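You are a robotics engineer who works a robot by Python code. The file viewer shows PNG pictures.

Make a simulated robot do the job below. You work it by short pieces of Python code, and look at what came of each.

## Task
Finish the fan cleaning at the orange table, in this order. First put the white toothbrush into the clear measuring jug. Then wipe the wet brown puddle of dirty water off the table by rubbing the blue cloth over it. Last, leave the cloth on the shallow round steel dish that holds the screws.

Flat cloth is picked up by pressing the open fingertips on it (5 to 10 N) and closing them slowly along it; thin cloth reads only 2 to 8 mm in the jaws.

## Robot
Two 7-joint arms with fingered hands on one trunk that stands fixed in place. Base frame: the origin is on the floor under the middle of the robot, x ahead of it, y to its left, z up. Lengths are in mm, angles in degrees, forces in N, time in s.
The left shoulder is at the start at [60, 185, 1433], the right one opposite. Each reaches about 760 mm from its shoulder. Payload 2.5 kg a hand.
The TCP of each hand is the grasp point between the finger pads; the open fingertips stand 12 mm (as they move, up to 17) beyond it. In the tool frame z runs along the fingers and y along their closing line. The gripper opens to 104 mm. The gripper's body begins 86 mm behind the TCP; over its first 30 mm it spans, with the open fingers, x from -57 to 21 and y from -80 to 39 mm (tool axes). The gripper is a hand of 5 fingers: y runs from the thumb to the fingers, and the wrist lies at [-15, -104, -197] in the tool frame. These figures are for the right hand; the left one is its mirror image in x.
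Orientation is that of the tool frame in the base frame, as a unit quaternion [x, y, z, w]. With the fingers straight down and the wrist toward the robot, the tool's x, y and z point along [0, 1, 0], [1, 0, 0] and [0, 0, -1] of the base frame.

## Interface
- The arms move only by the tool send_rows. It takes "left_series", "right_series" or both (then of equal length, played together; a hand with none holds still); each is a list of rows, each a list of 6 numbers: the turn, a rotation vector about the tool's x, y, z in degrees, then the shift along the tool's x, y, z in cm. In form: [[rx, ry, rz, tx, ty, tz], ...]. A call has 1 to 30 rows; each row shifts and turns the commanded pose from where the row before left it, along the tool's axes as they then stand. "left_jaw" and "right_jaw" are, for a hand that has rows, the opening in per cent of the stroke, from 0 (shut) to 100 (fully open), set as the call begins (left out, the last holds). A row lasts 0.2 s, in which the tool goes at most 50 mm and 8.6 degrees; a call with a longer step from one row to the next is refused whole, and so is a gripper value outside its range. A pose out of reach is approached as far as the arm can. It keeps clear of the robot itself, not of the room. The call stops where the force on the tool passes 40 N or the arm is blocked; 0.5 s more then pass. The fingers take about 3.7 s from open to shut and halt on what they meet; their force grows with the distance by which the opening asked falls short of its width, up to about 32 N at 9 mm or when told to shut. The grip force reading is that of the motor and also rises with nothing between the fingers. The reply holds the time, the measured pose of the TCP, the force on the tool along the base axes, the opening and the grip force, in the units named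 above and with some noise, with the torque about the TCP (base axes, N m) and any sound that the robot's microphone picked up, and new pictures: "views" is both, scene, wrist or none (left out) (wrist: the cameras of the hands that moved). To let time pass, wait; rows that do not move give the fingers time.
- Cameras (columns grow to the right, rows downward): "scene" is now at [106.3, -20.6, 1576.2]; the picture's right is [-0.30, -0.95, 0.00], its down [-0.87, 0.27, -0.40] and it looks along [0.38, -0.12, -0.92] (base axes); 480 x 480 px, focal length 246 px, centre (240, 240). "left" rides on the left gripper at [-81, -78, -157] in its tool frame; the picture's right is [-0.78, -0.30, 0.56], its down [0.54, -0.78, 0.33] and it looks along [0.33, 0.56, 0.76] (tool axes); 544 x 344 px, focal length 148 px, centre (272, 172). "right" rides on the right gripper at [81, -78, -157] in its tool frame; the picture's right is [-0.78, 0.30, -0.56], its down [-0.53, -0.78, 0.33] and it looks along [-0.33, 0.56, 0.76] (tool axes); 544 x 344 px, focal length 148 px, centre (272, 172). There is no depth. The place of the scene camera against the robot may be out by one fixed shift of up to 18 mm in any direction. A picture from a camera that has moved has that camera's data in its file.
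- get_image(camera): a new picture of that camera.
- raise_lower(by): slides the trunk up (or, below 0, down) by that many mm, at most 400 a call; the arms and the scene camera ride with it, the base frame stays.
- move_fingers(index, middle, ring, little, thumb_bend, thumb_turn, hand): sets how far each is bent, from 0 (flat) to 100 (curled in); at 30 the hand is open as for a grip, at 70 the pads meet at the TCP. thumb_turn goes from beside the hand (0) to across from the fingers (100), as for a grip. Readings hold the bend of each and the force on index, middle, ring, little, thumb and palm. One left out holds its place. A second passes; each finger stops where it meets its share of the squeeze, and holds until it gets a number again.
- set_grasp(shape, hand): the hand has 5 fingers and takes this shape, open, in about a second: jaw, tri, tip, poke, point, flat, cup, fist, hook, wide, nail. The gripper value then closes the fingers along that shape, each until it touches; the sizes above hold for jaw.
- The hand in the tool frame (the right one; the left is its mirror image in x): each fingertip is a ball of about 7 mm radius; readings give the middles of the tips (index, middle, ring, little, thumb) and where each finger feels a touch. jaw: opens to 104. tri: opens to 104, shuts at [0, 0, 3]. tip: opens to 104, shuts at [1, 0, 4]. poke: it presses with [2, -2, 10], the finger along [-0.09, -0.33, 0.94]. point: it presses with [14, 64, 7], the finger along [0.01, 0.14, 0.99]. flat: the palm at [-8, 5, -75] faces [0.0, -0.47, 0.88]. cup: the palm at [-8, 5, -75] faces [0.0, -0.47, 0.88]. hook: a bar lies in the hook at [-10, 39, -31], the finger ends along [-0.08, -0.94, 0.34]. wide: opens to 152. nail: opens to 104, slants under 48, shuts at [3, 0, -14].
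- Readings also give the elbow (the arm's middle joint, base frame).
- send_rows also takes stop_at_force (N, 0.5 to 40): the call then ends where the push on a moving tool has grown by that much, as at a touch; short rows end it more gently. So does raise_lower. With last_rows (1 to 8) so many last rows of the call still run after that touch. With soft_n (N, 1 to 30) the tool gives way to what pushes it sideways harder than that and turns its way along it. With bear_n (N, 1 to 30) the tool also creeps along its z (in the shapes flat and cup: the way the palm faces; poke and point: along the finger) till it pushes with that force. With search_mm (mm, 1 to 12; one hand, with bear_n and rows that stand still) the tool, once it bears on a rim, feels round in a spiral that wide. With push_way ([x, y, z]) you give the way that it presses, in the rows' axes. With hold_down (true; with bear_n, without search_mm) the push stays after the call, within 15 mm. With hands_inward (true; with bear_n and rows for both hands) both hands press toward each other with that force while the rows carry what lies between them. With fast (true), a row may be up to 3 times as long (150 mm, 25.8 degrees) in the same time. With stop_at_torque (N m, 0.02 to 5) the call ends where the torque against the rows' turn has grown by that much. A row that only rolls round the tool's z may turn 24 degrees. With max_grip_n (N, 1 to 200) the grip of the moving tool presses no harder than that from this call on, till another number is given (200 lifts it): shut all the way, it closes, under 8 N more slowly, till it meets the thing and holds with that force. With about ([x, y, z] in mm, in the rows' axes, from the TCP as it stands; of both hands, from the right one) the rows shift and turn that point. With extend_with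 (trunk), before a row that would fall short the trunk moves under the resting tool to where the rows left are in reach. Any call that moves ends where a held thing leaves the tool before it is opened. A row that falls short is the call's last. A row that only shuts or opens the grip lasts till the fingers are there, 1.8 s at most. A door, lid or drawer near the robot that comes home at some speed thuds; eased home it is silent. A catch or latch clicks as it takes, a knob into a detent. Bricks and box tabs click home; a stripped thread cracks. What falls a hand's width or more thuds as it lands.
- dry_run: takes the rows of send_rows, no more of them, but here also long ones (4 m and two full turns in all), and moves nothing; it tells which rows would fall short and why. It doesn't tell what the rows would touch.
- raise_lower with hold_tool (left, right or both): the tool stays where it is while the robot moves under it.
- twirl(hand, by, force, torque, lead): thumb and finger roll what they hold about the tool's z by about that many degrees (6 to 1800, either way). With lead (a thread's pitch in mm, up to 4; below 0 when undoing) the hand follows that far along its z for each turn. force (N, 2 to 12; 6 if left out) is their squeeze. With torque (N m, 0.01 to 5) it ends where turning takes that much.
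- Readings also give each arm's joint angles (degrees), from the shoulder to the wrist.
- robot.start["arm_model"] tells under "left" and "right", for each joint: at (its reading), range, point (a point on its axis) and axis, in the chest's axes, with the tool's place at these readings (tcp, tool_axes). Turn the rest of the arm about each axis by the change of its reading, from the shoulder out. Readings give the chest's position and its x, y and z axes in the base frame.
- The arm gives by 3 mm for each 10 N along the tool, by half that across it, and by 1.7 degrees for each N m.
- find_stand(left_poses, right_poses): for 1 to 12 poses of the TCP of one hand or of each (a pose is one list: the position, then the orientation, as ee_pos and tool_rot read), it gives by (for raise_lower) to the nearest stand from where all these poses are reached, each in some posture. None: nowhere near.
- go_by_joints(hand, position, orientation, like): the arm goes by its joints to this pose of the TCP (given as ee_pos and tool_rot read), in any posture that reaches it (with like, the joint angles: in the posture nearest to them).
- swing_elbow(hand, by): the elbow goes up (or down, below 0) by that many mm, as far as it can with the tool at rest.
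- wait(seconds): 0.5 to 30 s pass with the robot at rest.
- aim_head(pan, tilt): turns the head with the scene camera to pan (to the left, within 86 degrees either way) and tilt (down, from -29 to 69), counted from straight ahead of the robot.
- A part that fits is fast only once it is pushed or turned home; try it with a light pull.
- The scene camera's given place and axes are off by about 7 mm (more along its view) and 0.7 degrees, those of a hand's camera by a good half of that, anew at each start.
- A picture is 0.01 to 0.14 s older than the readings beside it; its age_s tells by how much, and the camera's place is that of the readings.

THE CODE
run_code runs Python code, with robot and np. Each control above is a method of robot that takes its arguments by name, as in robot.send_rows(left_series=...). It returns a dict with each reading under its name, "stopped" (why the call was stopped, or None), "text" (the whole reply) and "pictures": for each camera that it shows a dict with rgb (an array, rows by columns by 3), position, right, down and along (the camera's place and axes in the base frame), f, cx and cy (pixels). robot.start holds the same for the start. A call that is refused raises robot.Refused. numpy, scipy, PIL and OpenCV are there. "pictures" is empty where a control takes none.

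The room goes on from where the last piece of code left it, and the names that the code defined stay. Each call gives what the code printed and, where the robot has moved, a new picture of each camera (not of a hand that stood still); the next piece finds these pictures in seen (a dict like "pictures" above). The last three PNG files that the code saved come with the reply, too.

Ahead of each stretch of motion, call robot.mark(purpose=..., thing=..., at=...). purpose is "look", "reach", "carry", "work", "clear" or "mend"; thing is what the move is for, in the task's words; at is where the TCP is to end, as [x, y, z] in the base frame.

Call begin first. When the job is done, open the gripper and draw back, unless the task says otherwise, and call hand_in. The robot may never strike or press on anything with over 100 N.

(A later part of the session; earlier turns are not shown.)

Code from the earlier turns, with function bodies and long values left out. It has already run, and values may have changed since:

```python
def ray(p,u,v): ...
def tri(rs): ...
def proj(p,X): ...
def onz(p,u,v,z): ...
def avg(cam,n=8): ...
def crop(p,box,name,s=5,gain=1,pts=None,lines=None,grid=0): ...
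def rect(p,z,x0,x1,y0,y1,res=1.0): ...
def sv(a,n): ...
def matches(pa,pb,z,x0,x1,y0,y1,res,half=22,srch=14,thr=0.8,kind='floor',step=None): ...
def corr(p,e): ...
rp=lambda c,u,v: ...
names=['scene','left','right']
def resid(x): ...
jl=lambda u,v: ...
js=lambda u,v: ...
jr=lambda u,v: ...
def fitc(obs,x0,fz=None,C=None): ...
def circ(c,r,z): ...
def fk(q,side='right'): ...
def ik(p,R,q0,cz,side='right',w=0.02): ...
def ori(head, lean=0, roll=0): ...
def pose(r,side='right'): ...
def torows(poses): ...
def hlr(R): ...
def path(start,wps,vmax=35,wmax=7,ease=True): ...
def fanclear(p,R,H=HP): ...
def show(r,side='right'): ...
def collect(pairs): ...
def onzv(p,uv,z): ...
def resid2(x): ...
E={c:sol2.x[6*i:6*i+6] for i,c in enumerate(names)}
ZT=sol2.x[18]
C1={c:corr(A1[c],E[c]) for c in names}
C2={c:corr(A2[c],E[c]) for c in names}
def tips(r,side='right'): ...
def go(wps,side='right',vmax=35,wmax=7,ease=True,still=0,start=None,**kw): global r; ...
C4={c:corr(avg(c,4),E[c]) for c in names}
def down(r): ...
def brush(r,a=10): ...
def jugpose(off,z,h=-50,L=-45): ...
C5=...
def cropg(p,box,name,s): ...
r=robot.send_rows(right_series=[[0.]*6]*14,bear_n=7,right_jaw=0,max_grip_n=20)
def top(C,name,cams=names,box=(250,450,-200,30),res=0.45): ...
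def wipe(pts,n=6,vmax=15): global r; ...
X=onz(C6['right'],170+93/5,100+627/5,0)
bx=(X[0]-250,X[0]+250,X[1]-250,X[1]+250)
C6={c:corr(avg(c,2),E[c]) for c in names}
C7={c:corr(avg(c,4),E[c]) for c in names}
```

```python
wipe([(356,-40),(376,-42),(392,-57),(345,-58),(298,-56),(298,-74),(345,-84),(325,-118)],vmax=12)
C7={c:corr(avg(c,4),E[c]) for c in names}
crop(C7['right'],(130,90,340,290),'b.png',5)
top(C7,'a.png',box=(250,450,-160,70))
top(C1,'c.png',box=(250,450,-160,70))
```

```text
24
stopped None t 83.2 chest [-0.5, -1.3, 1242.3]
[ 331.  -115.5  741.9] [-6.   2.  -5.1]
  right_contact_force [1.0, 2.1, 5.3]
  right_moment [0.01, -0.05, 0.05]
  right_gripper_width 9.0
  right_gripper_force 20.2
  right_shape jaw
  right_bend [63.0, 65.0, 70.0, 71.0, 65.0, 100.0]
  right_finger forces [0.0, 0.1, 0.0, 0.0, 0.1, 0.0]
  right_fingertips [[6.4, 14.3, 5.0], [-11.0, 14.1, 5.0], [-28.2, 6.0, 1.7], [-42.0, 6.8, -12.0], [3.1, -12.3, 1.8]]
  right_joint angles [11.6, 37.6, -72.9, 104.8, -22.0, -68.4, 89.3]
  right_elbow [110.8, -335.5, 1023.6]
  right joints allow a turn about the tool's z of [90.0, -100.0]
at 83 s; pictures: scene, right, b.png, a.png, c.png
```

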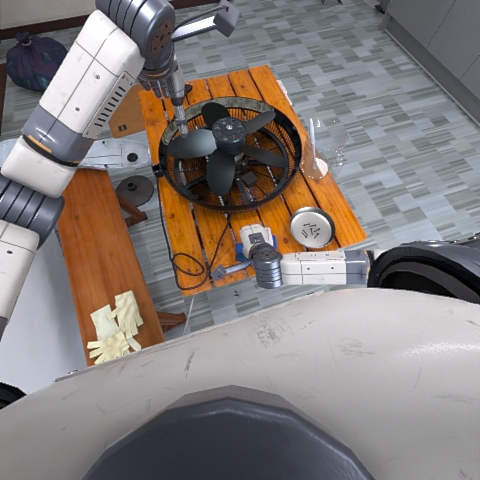

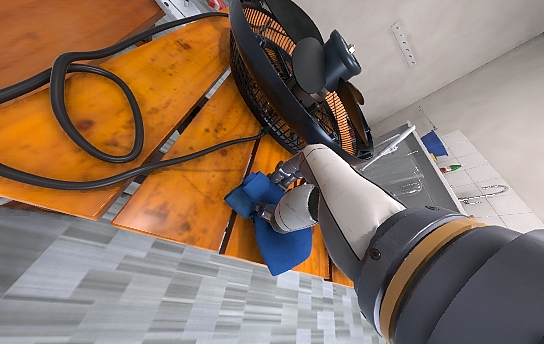

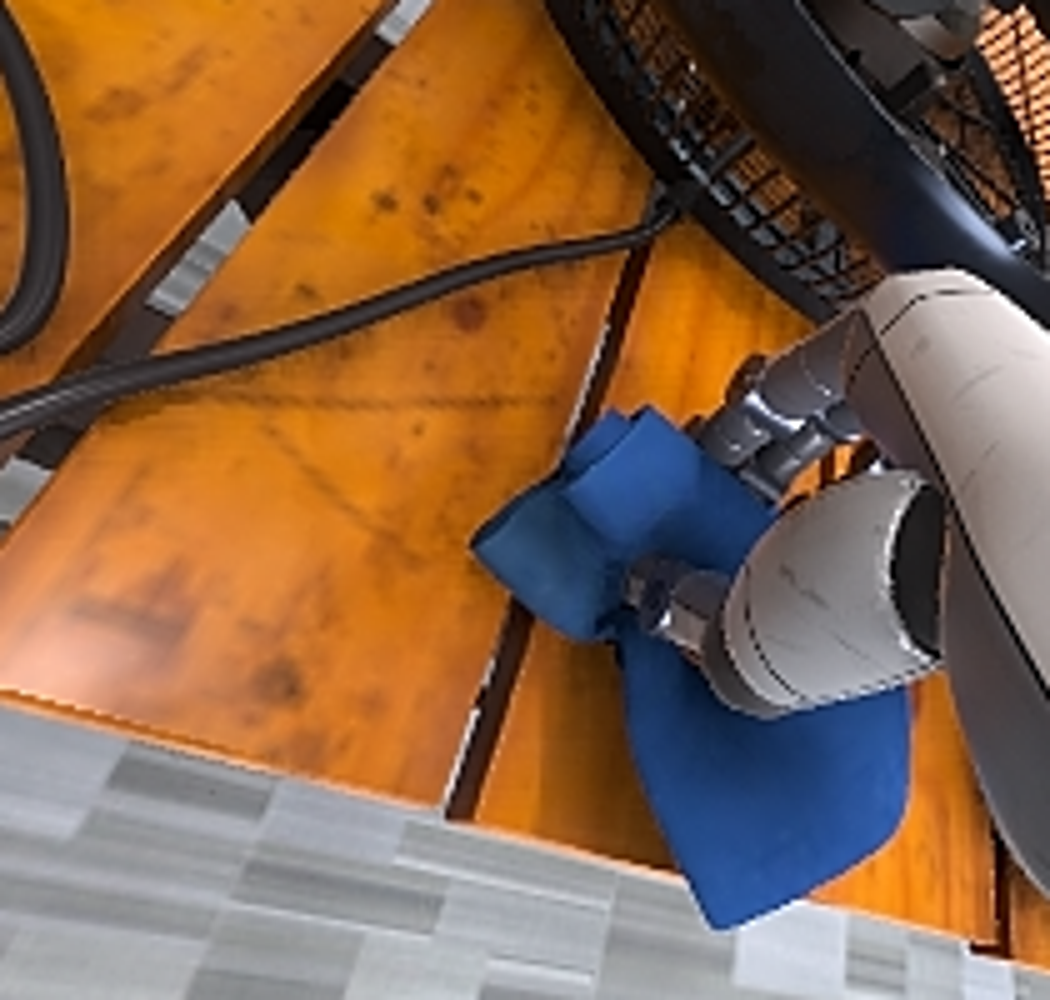

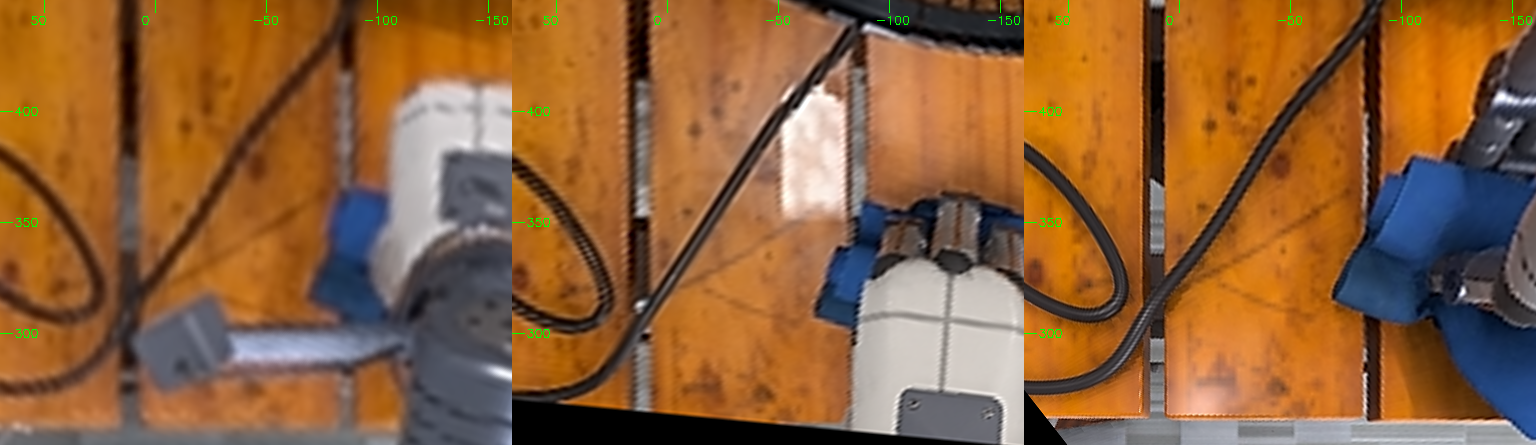

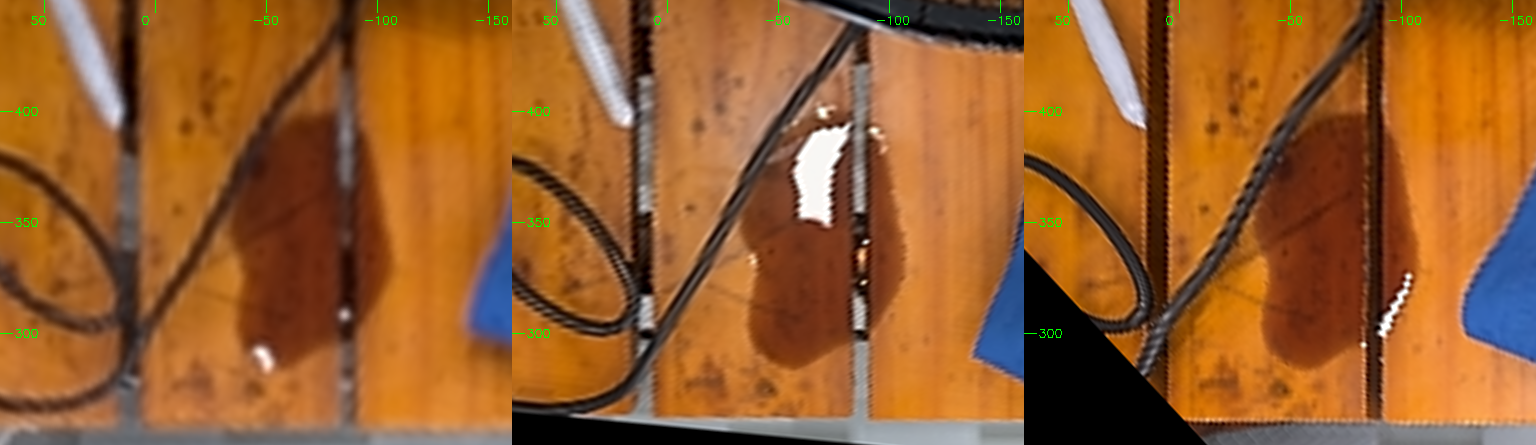

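```python
wipe([(372,-92),(394,-62),(360,-54),(318,-52),(305,-72),(335,-100),(342,-150)],vmax=12)
C7={c:corr(avg(c,4),E[c]) for c in names}
crop(C7['right'],(130,90,340,290),'b.png',5)
top(C7,'a.png',box=(250,450,-200,30))
```

```text
25
stopped None t 88.6 chest [-0.7, -1.1, 1242.3]
[ 339.3 -149.7  740.8] [-6.   1.9 -5. ]
  right_contact_force [0.1, 3.3, 6.4]
  right_moment [0.01, 0.01, 0.03]
  right_gripper_width 9.0
  right_gripper_force 19.4
  right_shape jaw
  right_bend [63.0, 65.0, 70.0, 71.0, 65.0, 100.0]
  right_finger forces [0.0, 0.1, 0.1, 0.1, 0.0, 0.1]
  right_fingertips [[6.4, 14.3, 5.0], [-10.8, 12.4, 3.8], [-28.2, 6.0, 1.7], [-42.0, 6.8, -12.0], [3.1, -12.3, 1.8]]
  right_joint angles [9.3, 42.4, -67.6, 105.0, -20.2, -62.3, 87.4]
  right_elbow [102.7, -353.8, 1035.3]
  right joints allow a turn about the tool's z of [120.0, -90.0]
at 89 s; pictures: scene, right, b.png, a.png
```

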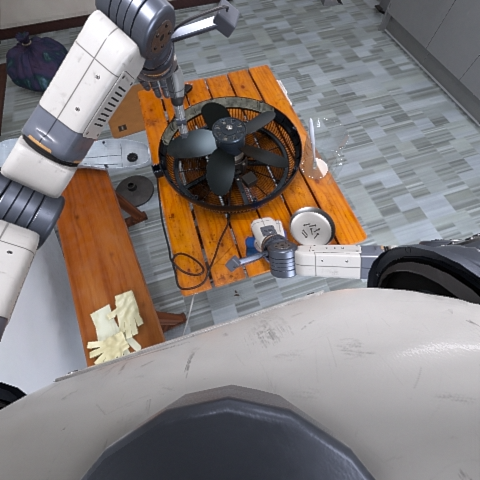

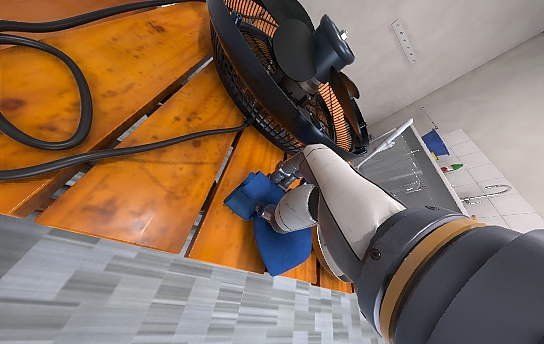

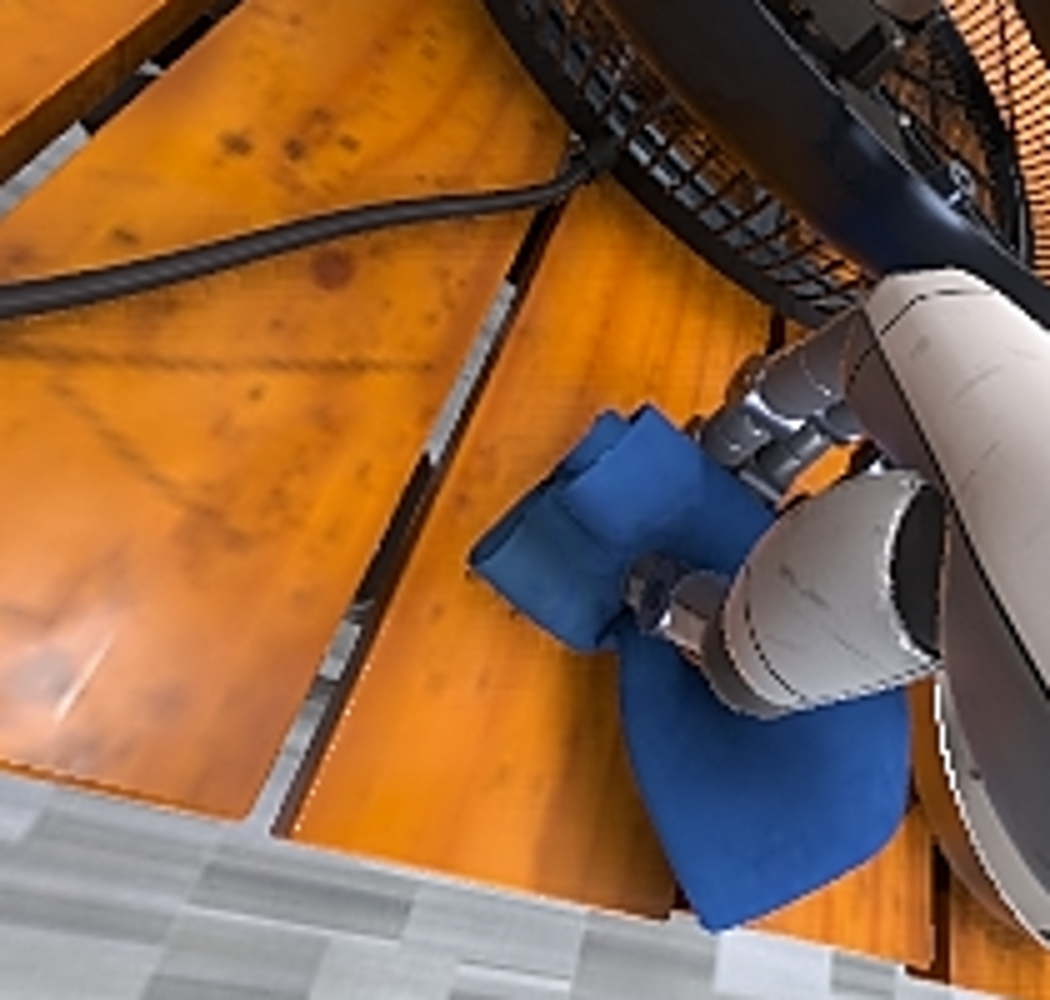

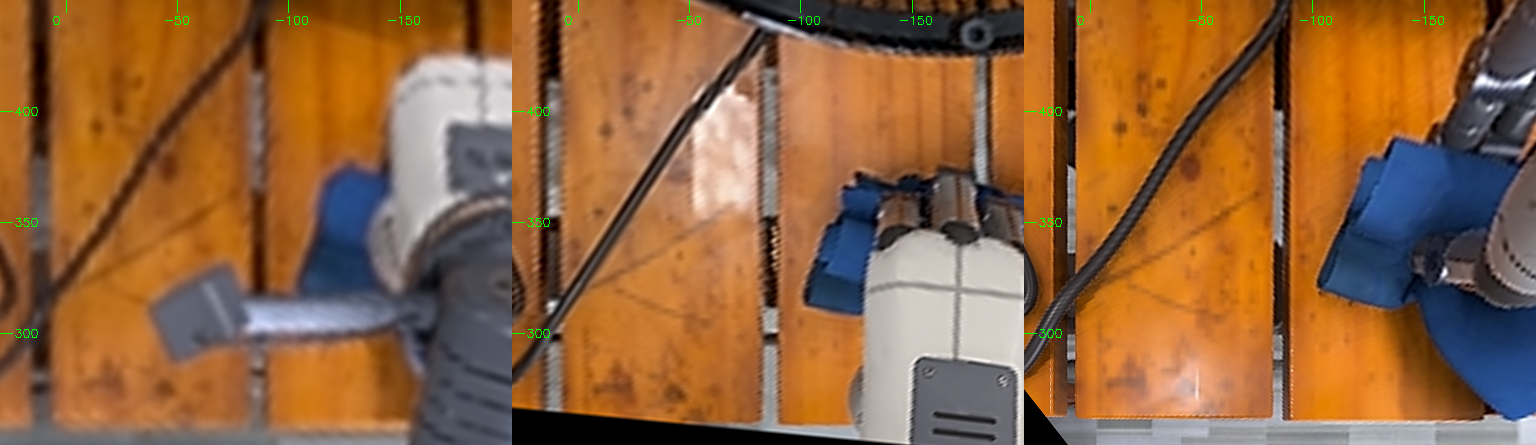

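```python
robot.mark(purpose='carry',thing='blue cloth',at=[350,-291,758])
go([(340,-155,780,-6,2,-4),(344,-215,808,-8,2,-2),(350,-291,785,-10,2,0)],vmax=18);show(r)
C8={c:corr(avg(c,3),E[c]) for c in names}
LD=[circ((342,-314.5),67.5,740.5)]
crop(C8['right'],(180,130,390,330),'b.png',5,lines=LD)
crop(C8['scene'],(265,185,355,275),'a.png',10,lines=LD)
crop(C8['left'],(424,190,544,344),'c.png',6,lines=LD)
```

```text
stopped None t 91.5 chest [1.0, 0.5, 1241.8]
[ 349.4 -293.3  782.6] [-10.    2.3   0.3]
  right_contact_force [0.1, 0.4, -0.2]
  right_moment [-0.02, 0.03, 0.01]
  right_gripper_width 7.0
  right_gripper_force 20.2
  right_shape jaw
  right_bend [64.0, 64.0, 70.0, 71.0, 66.0, 100.0]
  right_finger forces [0.0, 0.0, 0.0, 0.0, 0.0, 0.1]
  right_fingertips [[8.1, 13.6, 5.8], [-10.2, 12.7, 5.7], [-28.2, 6.0, 1.7], [-40.9, 5.7, -11.9], [1.5, -12.2, 3.6]]
  right_joint angles [10.5, 68.4, -60.1, 110.4, 1.4, -47.4, 85.0]
  right_elbow [91.4, -428.3, 1131.6]
  right joints allow a turn about the tool's z of [130.0, -30.0]
at 91 s; pictures: scene, right, b.png, a.png, c.png
```

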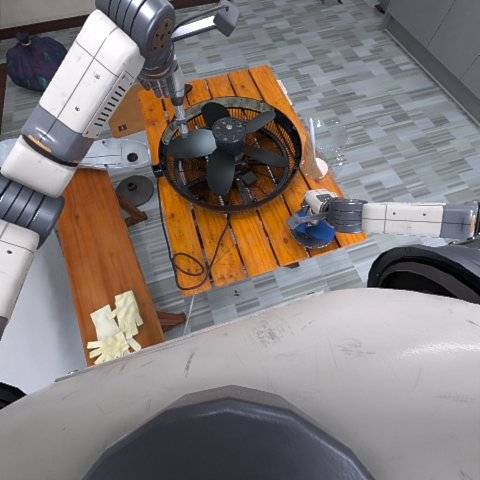

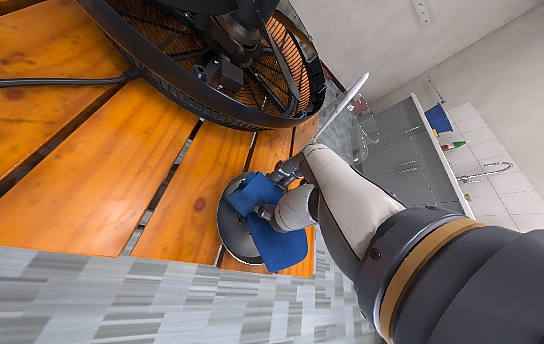

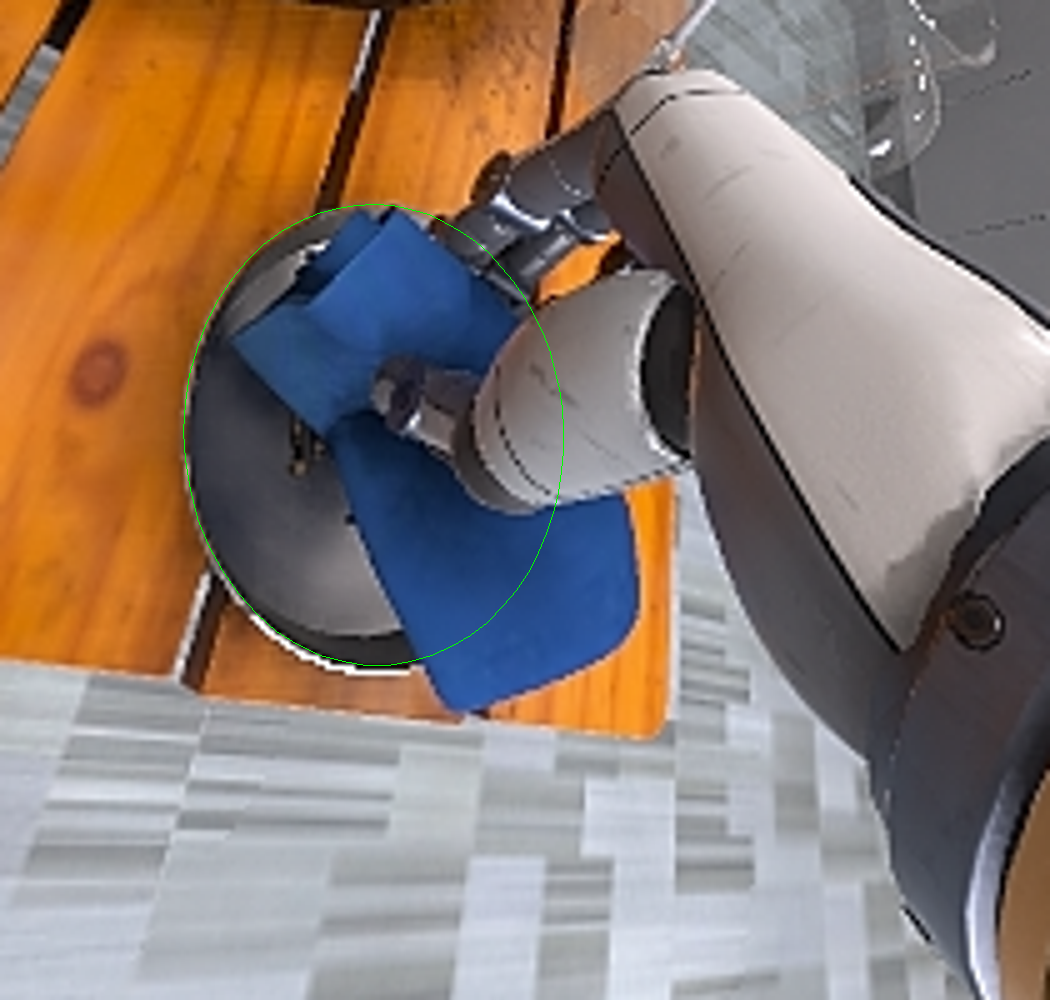

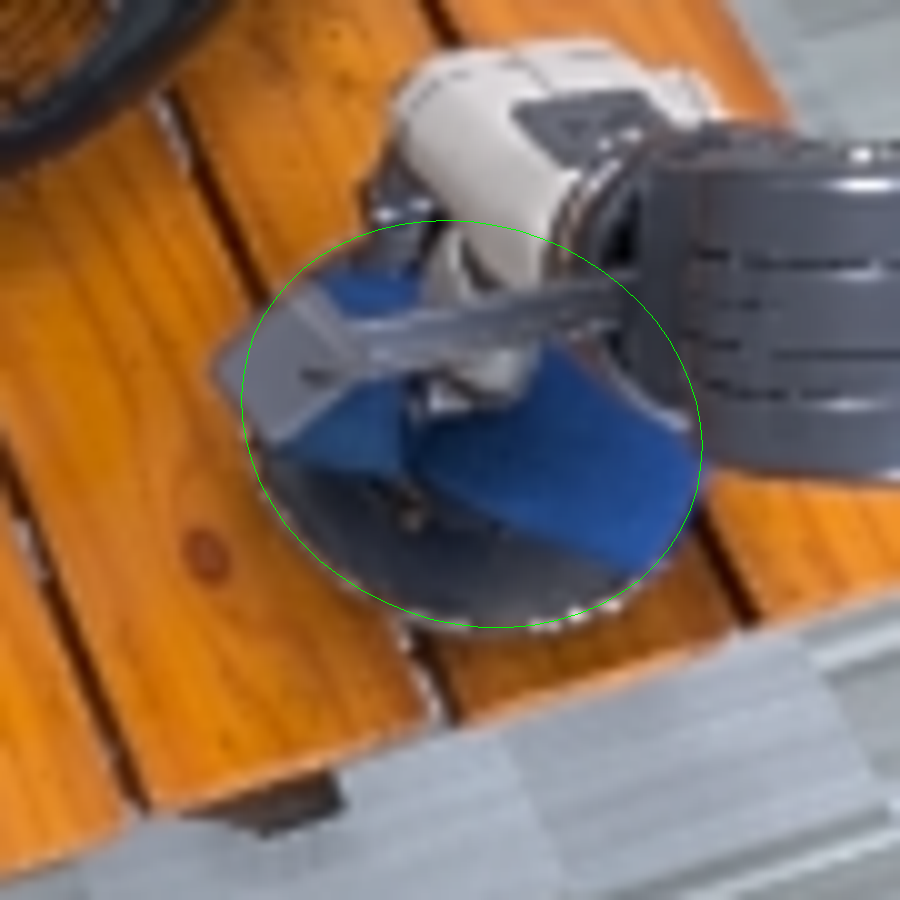

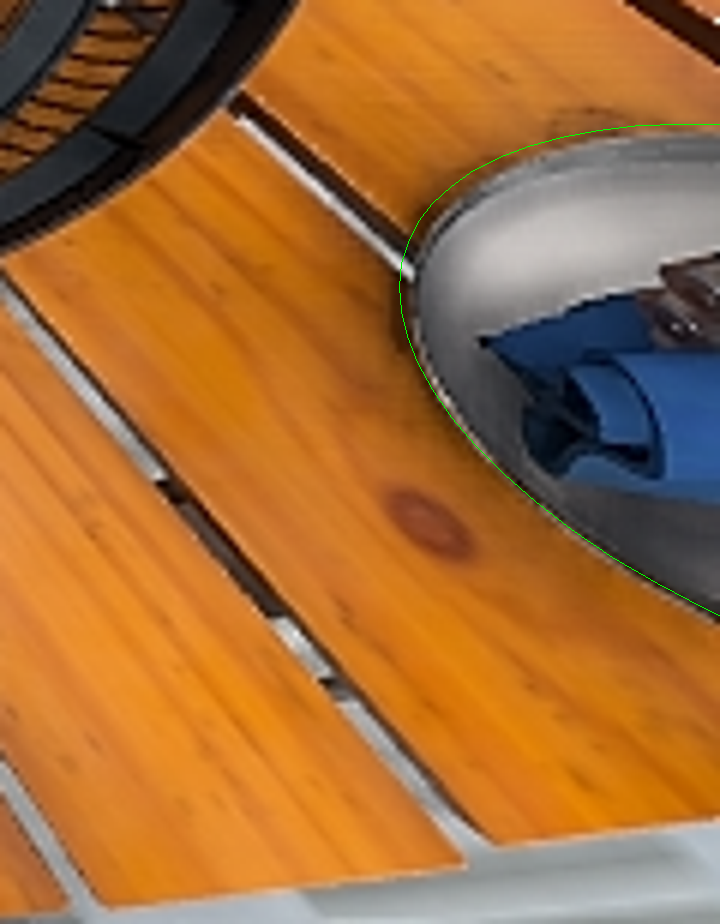

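```python
go([(347,-292,756,-10,2,0)],vmax=5,stop_at_force=3);show(r)
C8={c:corr(avg(c,2),E[c]) for c in names}
crop(C8['right'],(180,130,390,330),'b.png',5,lines=LD)
```

```text
stopped None t 93.4 chest [1.0, 0.5, 1241.8]
[ 347.2 -292.2  757. ] [-10.    2.   -0.4]
  right_contact_force [-0.3, 0.3, 0.9]
  right_moment [-0.02, -0.01, 0.03]
  right_gripper_width 7.0
  right_gripper_force 20.0
  right_shape jaw
  right_bend [64.0, 64.0, 70.0, 71.0, 66.0, 100.0]
  right_finger forces [0.0, 0.1, 0.0, 0.0, 0.1, 0.1]
  right_fingertips [[8.1, 13.6, 5.8], [-10.2, 12.7, 5.7], [-28.2, 6.0, 1.7], [-40.9, 5.7, -11.9], [1.5, -12.2, 3.6]]
  right_joint angles [8.5, 64.4, -60.2, 104.9, -3.4, -44.8, 87.0]
  right_elbow [89.1, -424.6, 1114.7]
  right joints allow a turn about the tool's z of [150.0, -40.0]
at 95 s; pictures: scene, right, b.png
```

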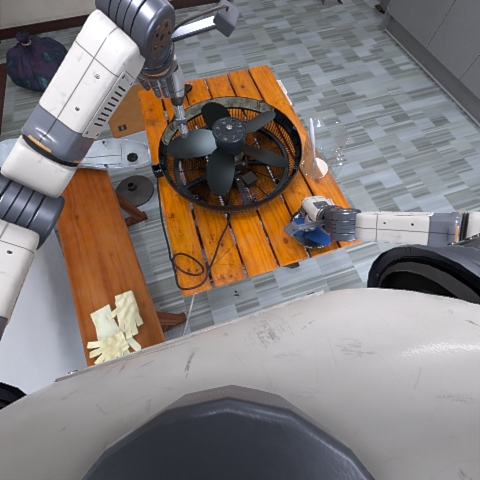

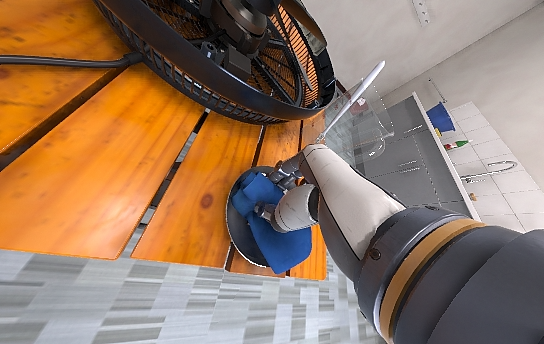

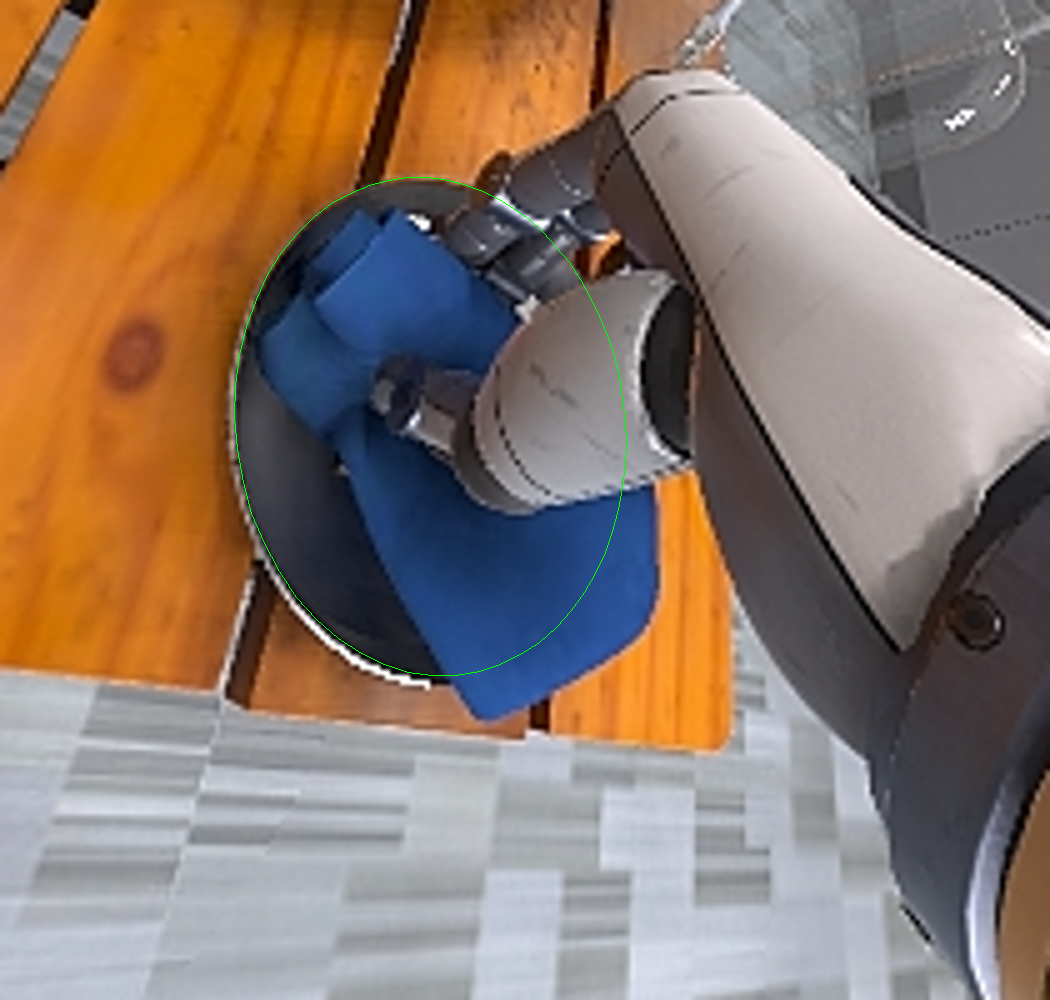

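```python
robot.mark(purpose='clear',thing='blue cloth',at=[325,-320,900])
R=pose(r)[1]
r=robot.send_rows(right_series=[[0.]*6]*4+[[0,0,0,*(R.T@[0,0,d])] for d in(0.1,0.2,0.3,0.4,0.6,0.9,1.3,1.6)]+[[0,0,0,*(R.T@d)] for d in([-0.3,-0.3,2.2],[-0.6,-0.7,2.4],[-0.7,-0.9,2.2],[-0.4,-0.6,1.4],[-0.2,-0.3,0.7])],right_jaw=85);show(r)
C9={c:corr(avg(c,4),E[c]) for c in names}
crop(C9['right'],(130,110,340,290),'b.png',5)
crop(C9['scene'],(155,105,375,305),'a.png',5)
sv(np.vstack([rect(p,ZT,230,620,-480,140,0.7) for p in(C1['scene'],C9['scene'],C9['left'])]),'c.png')
```

```text
stopped None t 100.3 chest [1.0, 0.5, 1241.8]
[ 324.9 -320.4  900.7] [-10.    2.   -0.4]
  right_contact_force [0.4, -0.8, -0.2]
  right_moment [-0.02, 0.0, 0.01]
  right_gripper_width 88.4
  right_gripper_force 0.1
  right_shape jaw
  right_bend [36.0, 36.0, 36.0, 37.0, 36.0, 98.0]
  right_finger forces [0.0, 0.0, 0.1, 0.0, 0.0, 0.1]
  right_fingertips [[6.5, 51.8, 4.4], [-11.4, 50.5, 3.9], [-28.3, 51.9, -0.3], [-43.4, 52.0, -15.6], [-0.3, -52.6, 3.2]]
  right_joint angles [10.7, 95.1, -54.4, 132.6, 13.6, -46.5, 89.0]
  right_elbow [67.7, -454.4, 1254.8]
  right joints allow a turn about the tool's z of [110.0, -150.0]
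at 100 s; pictures: scene, right, b.png, a.png, c.png
```

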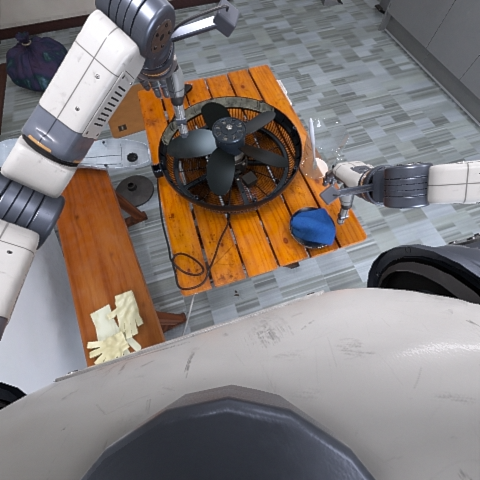

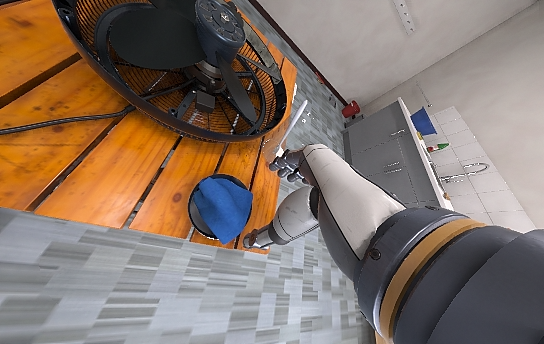

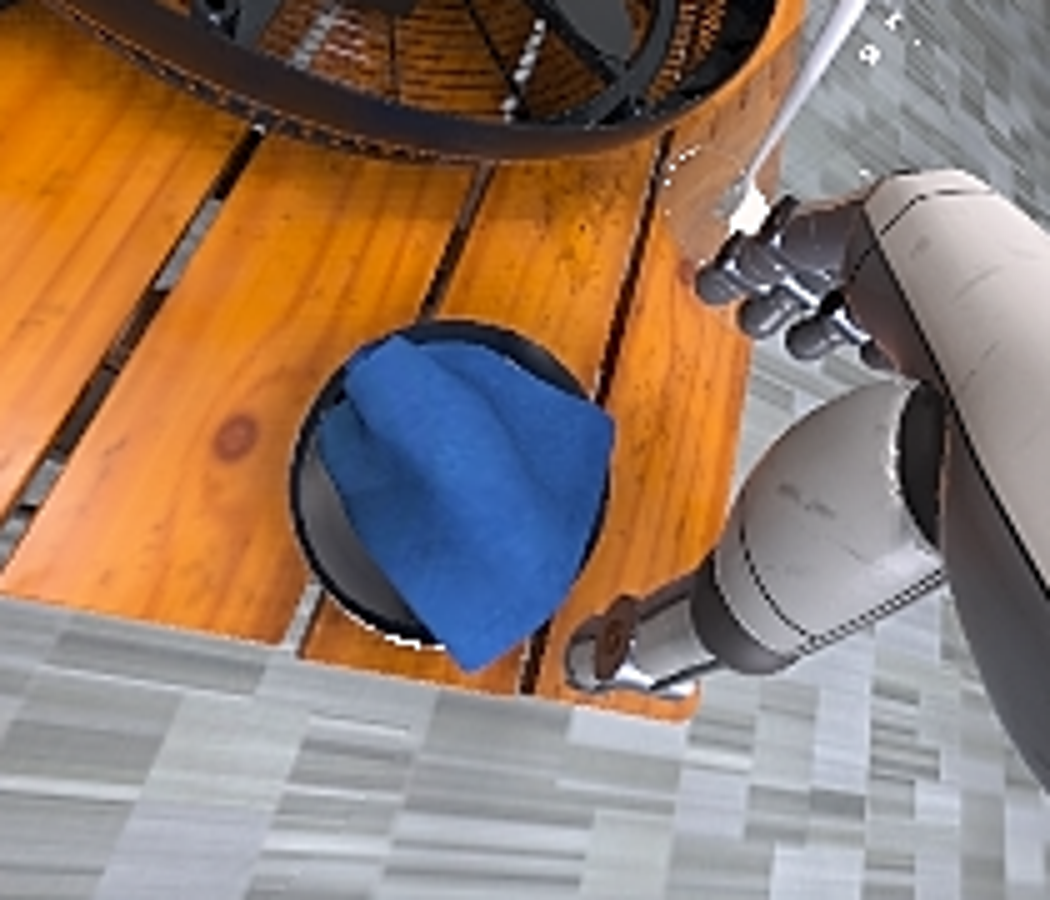

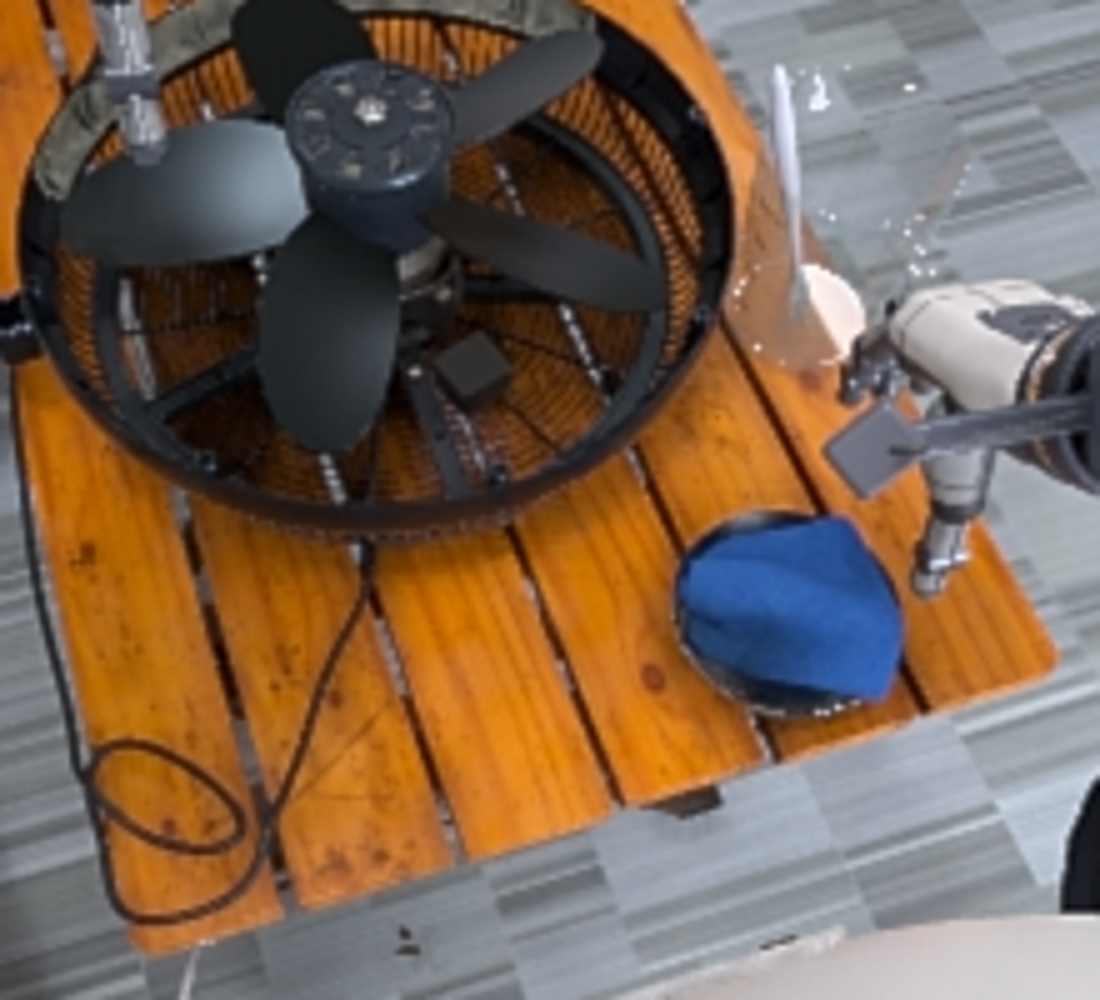

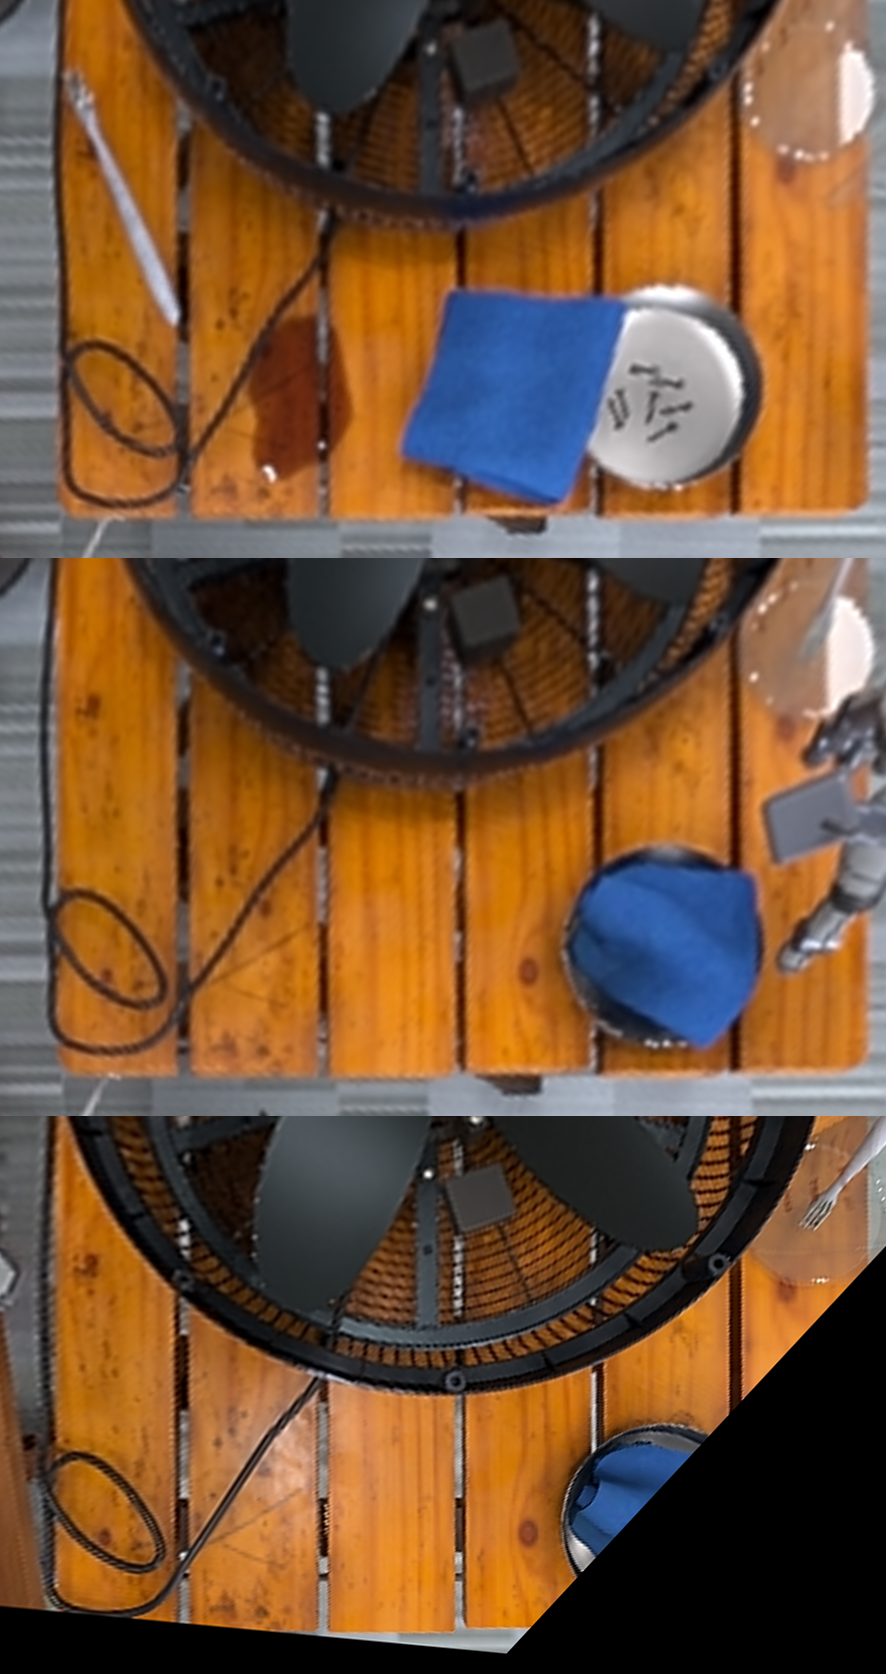

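Request:
hand_in()

```text
Handed in.
```

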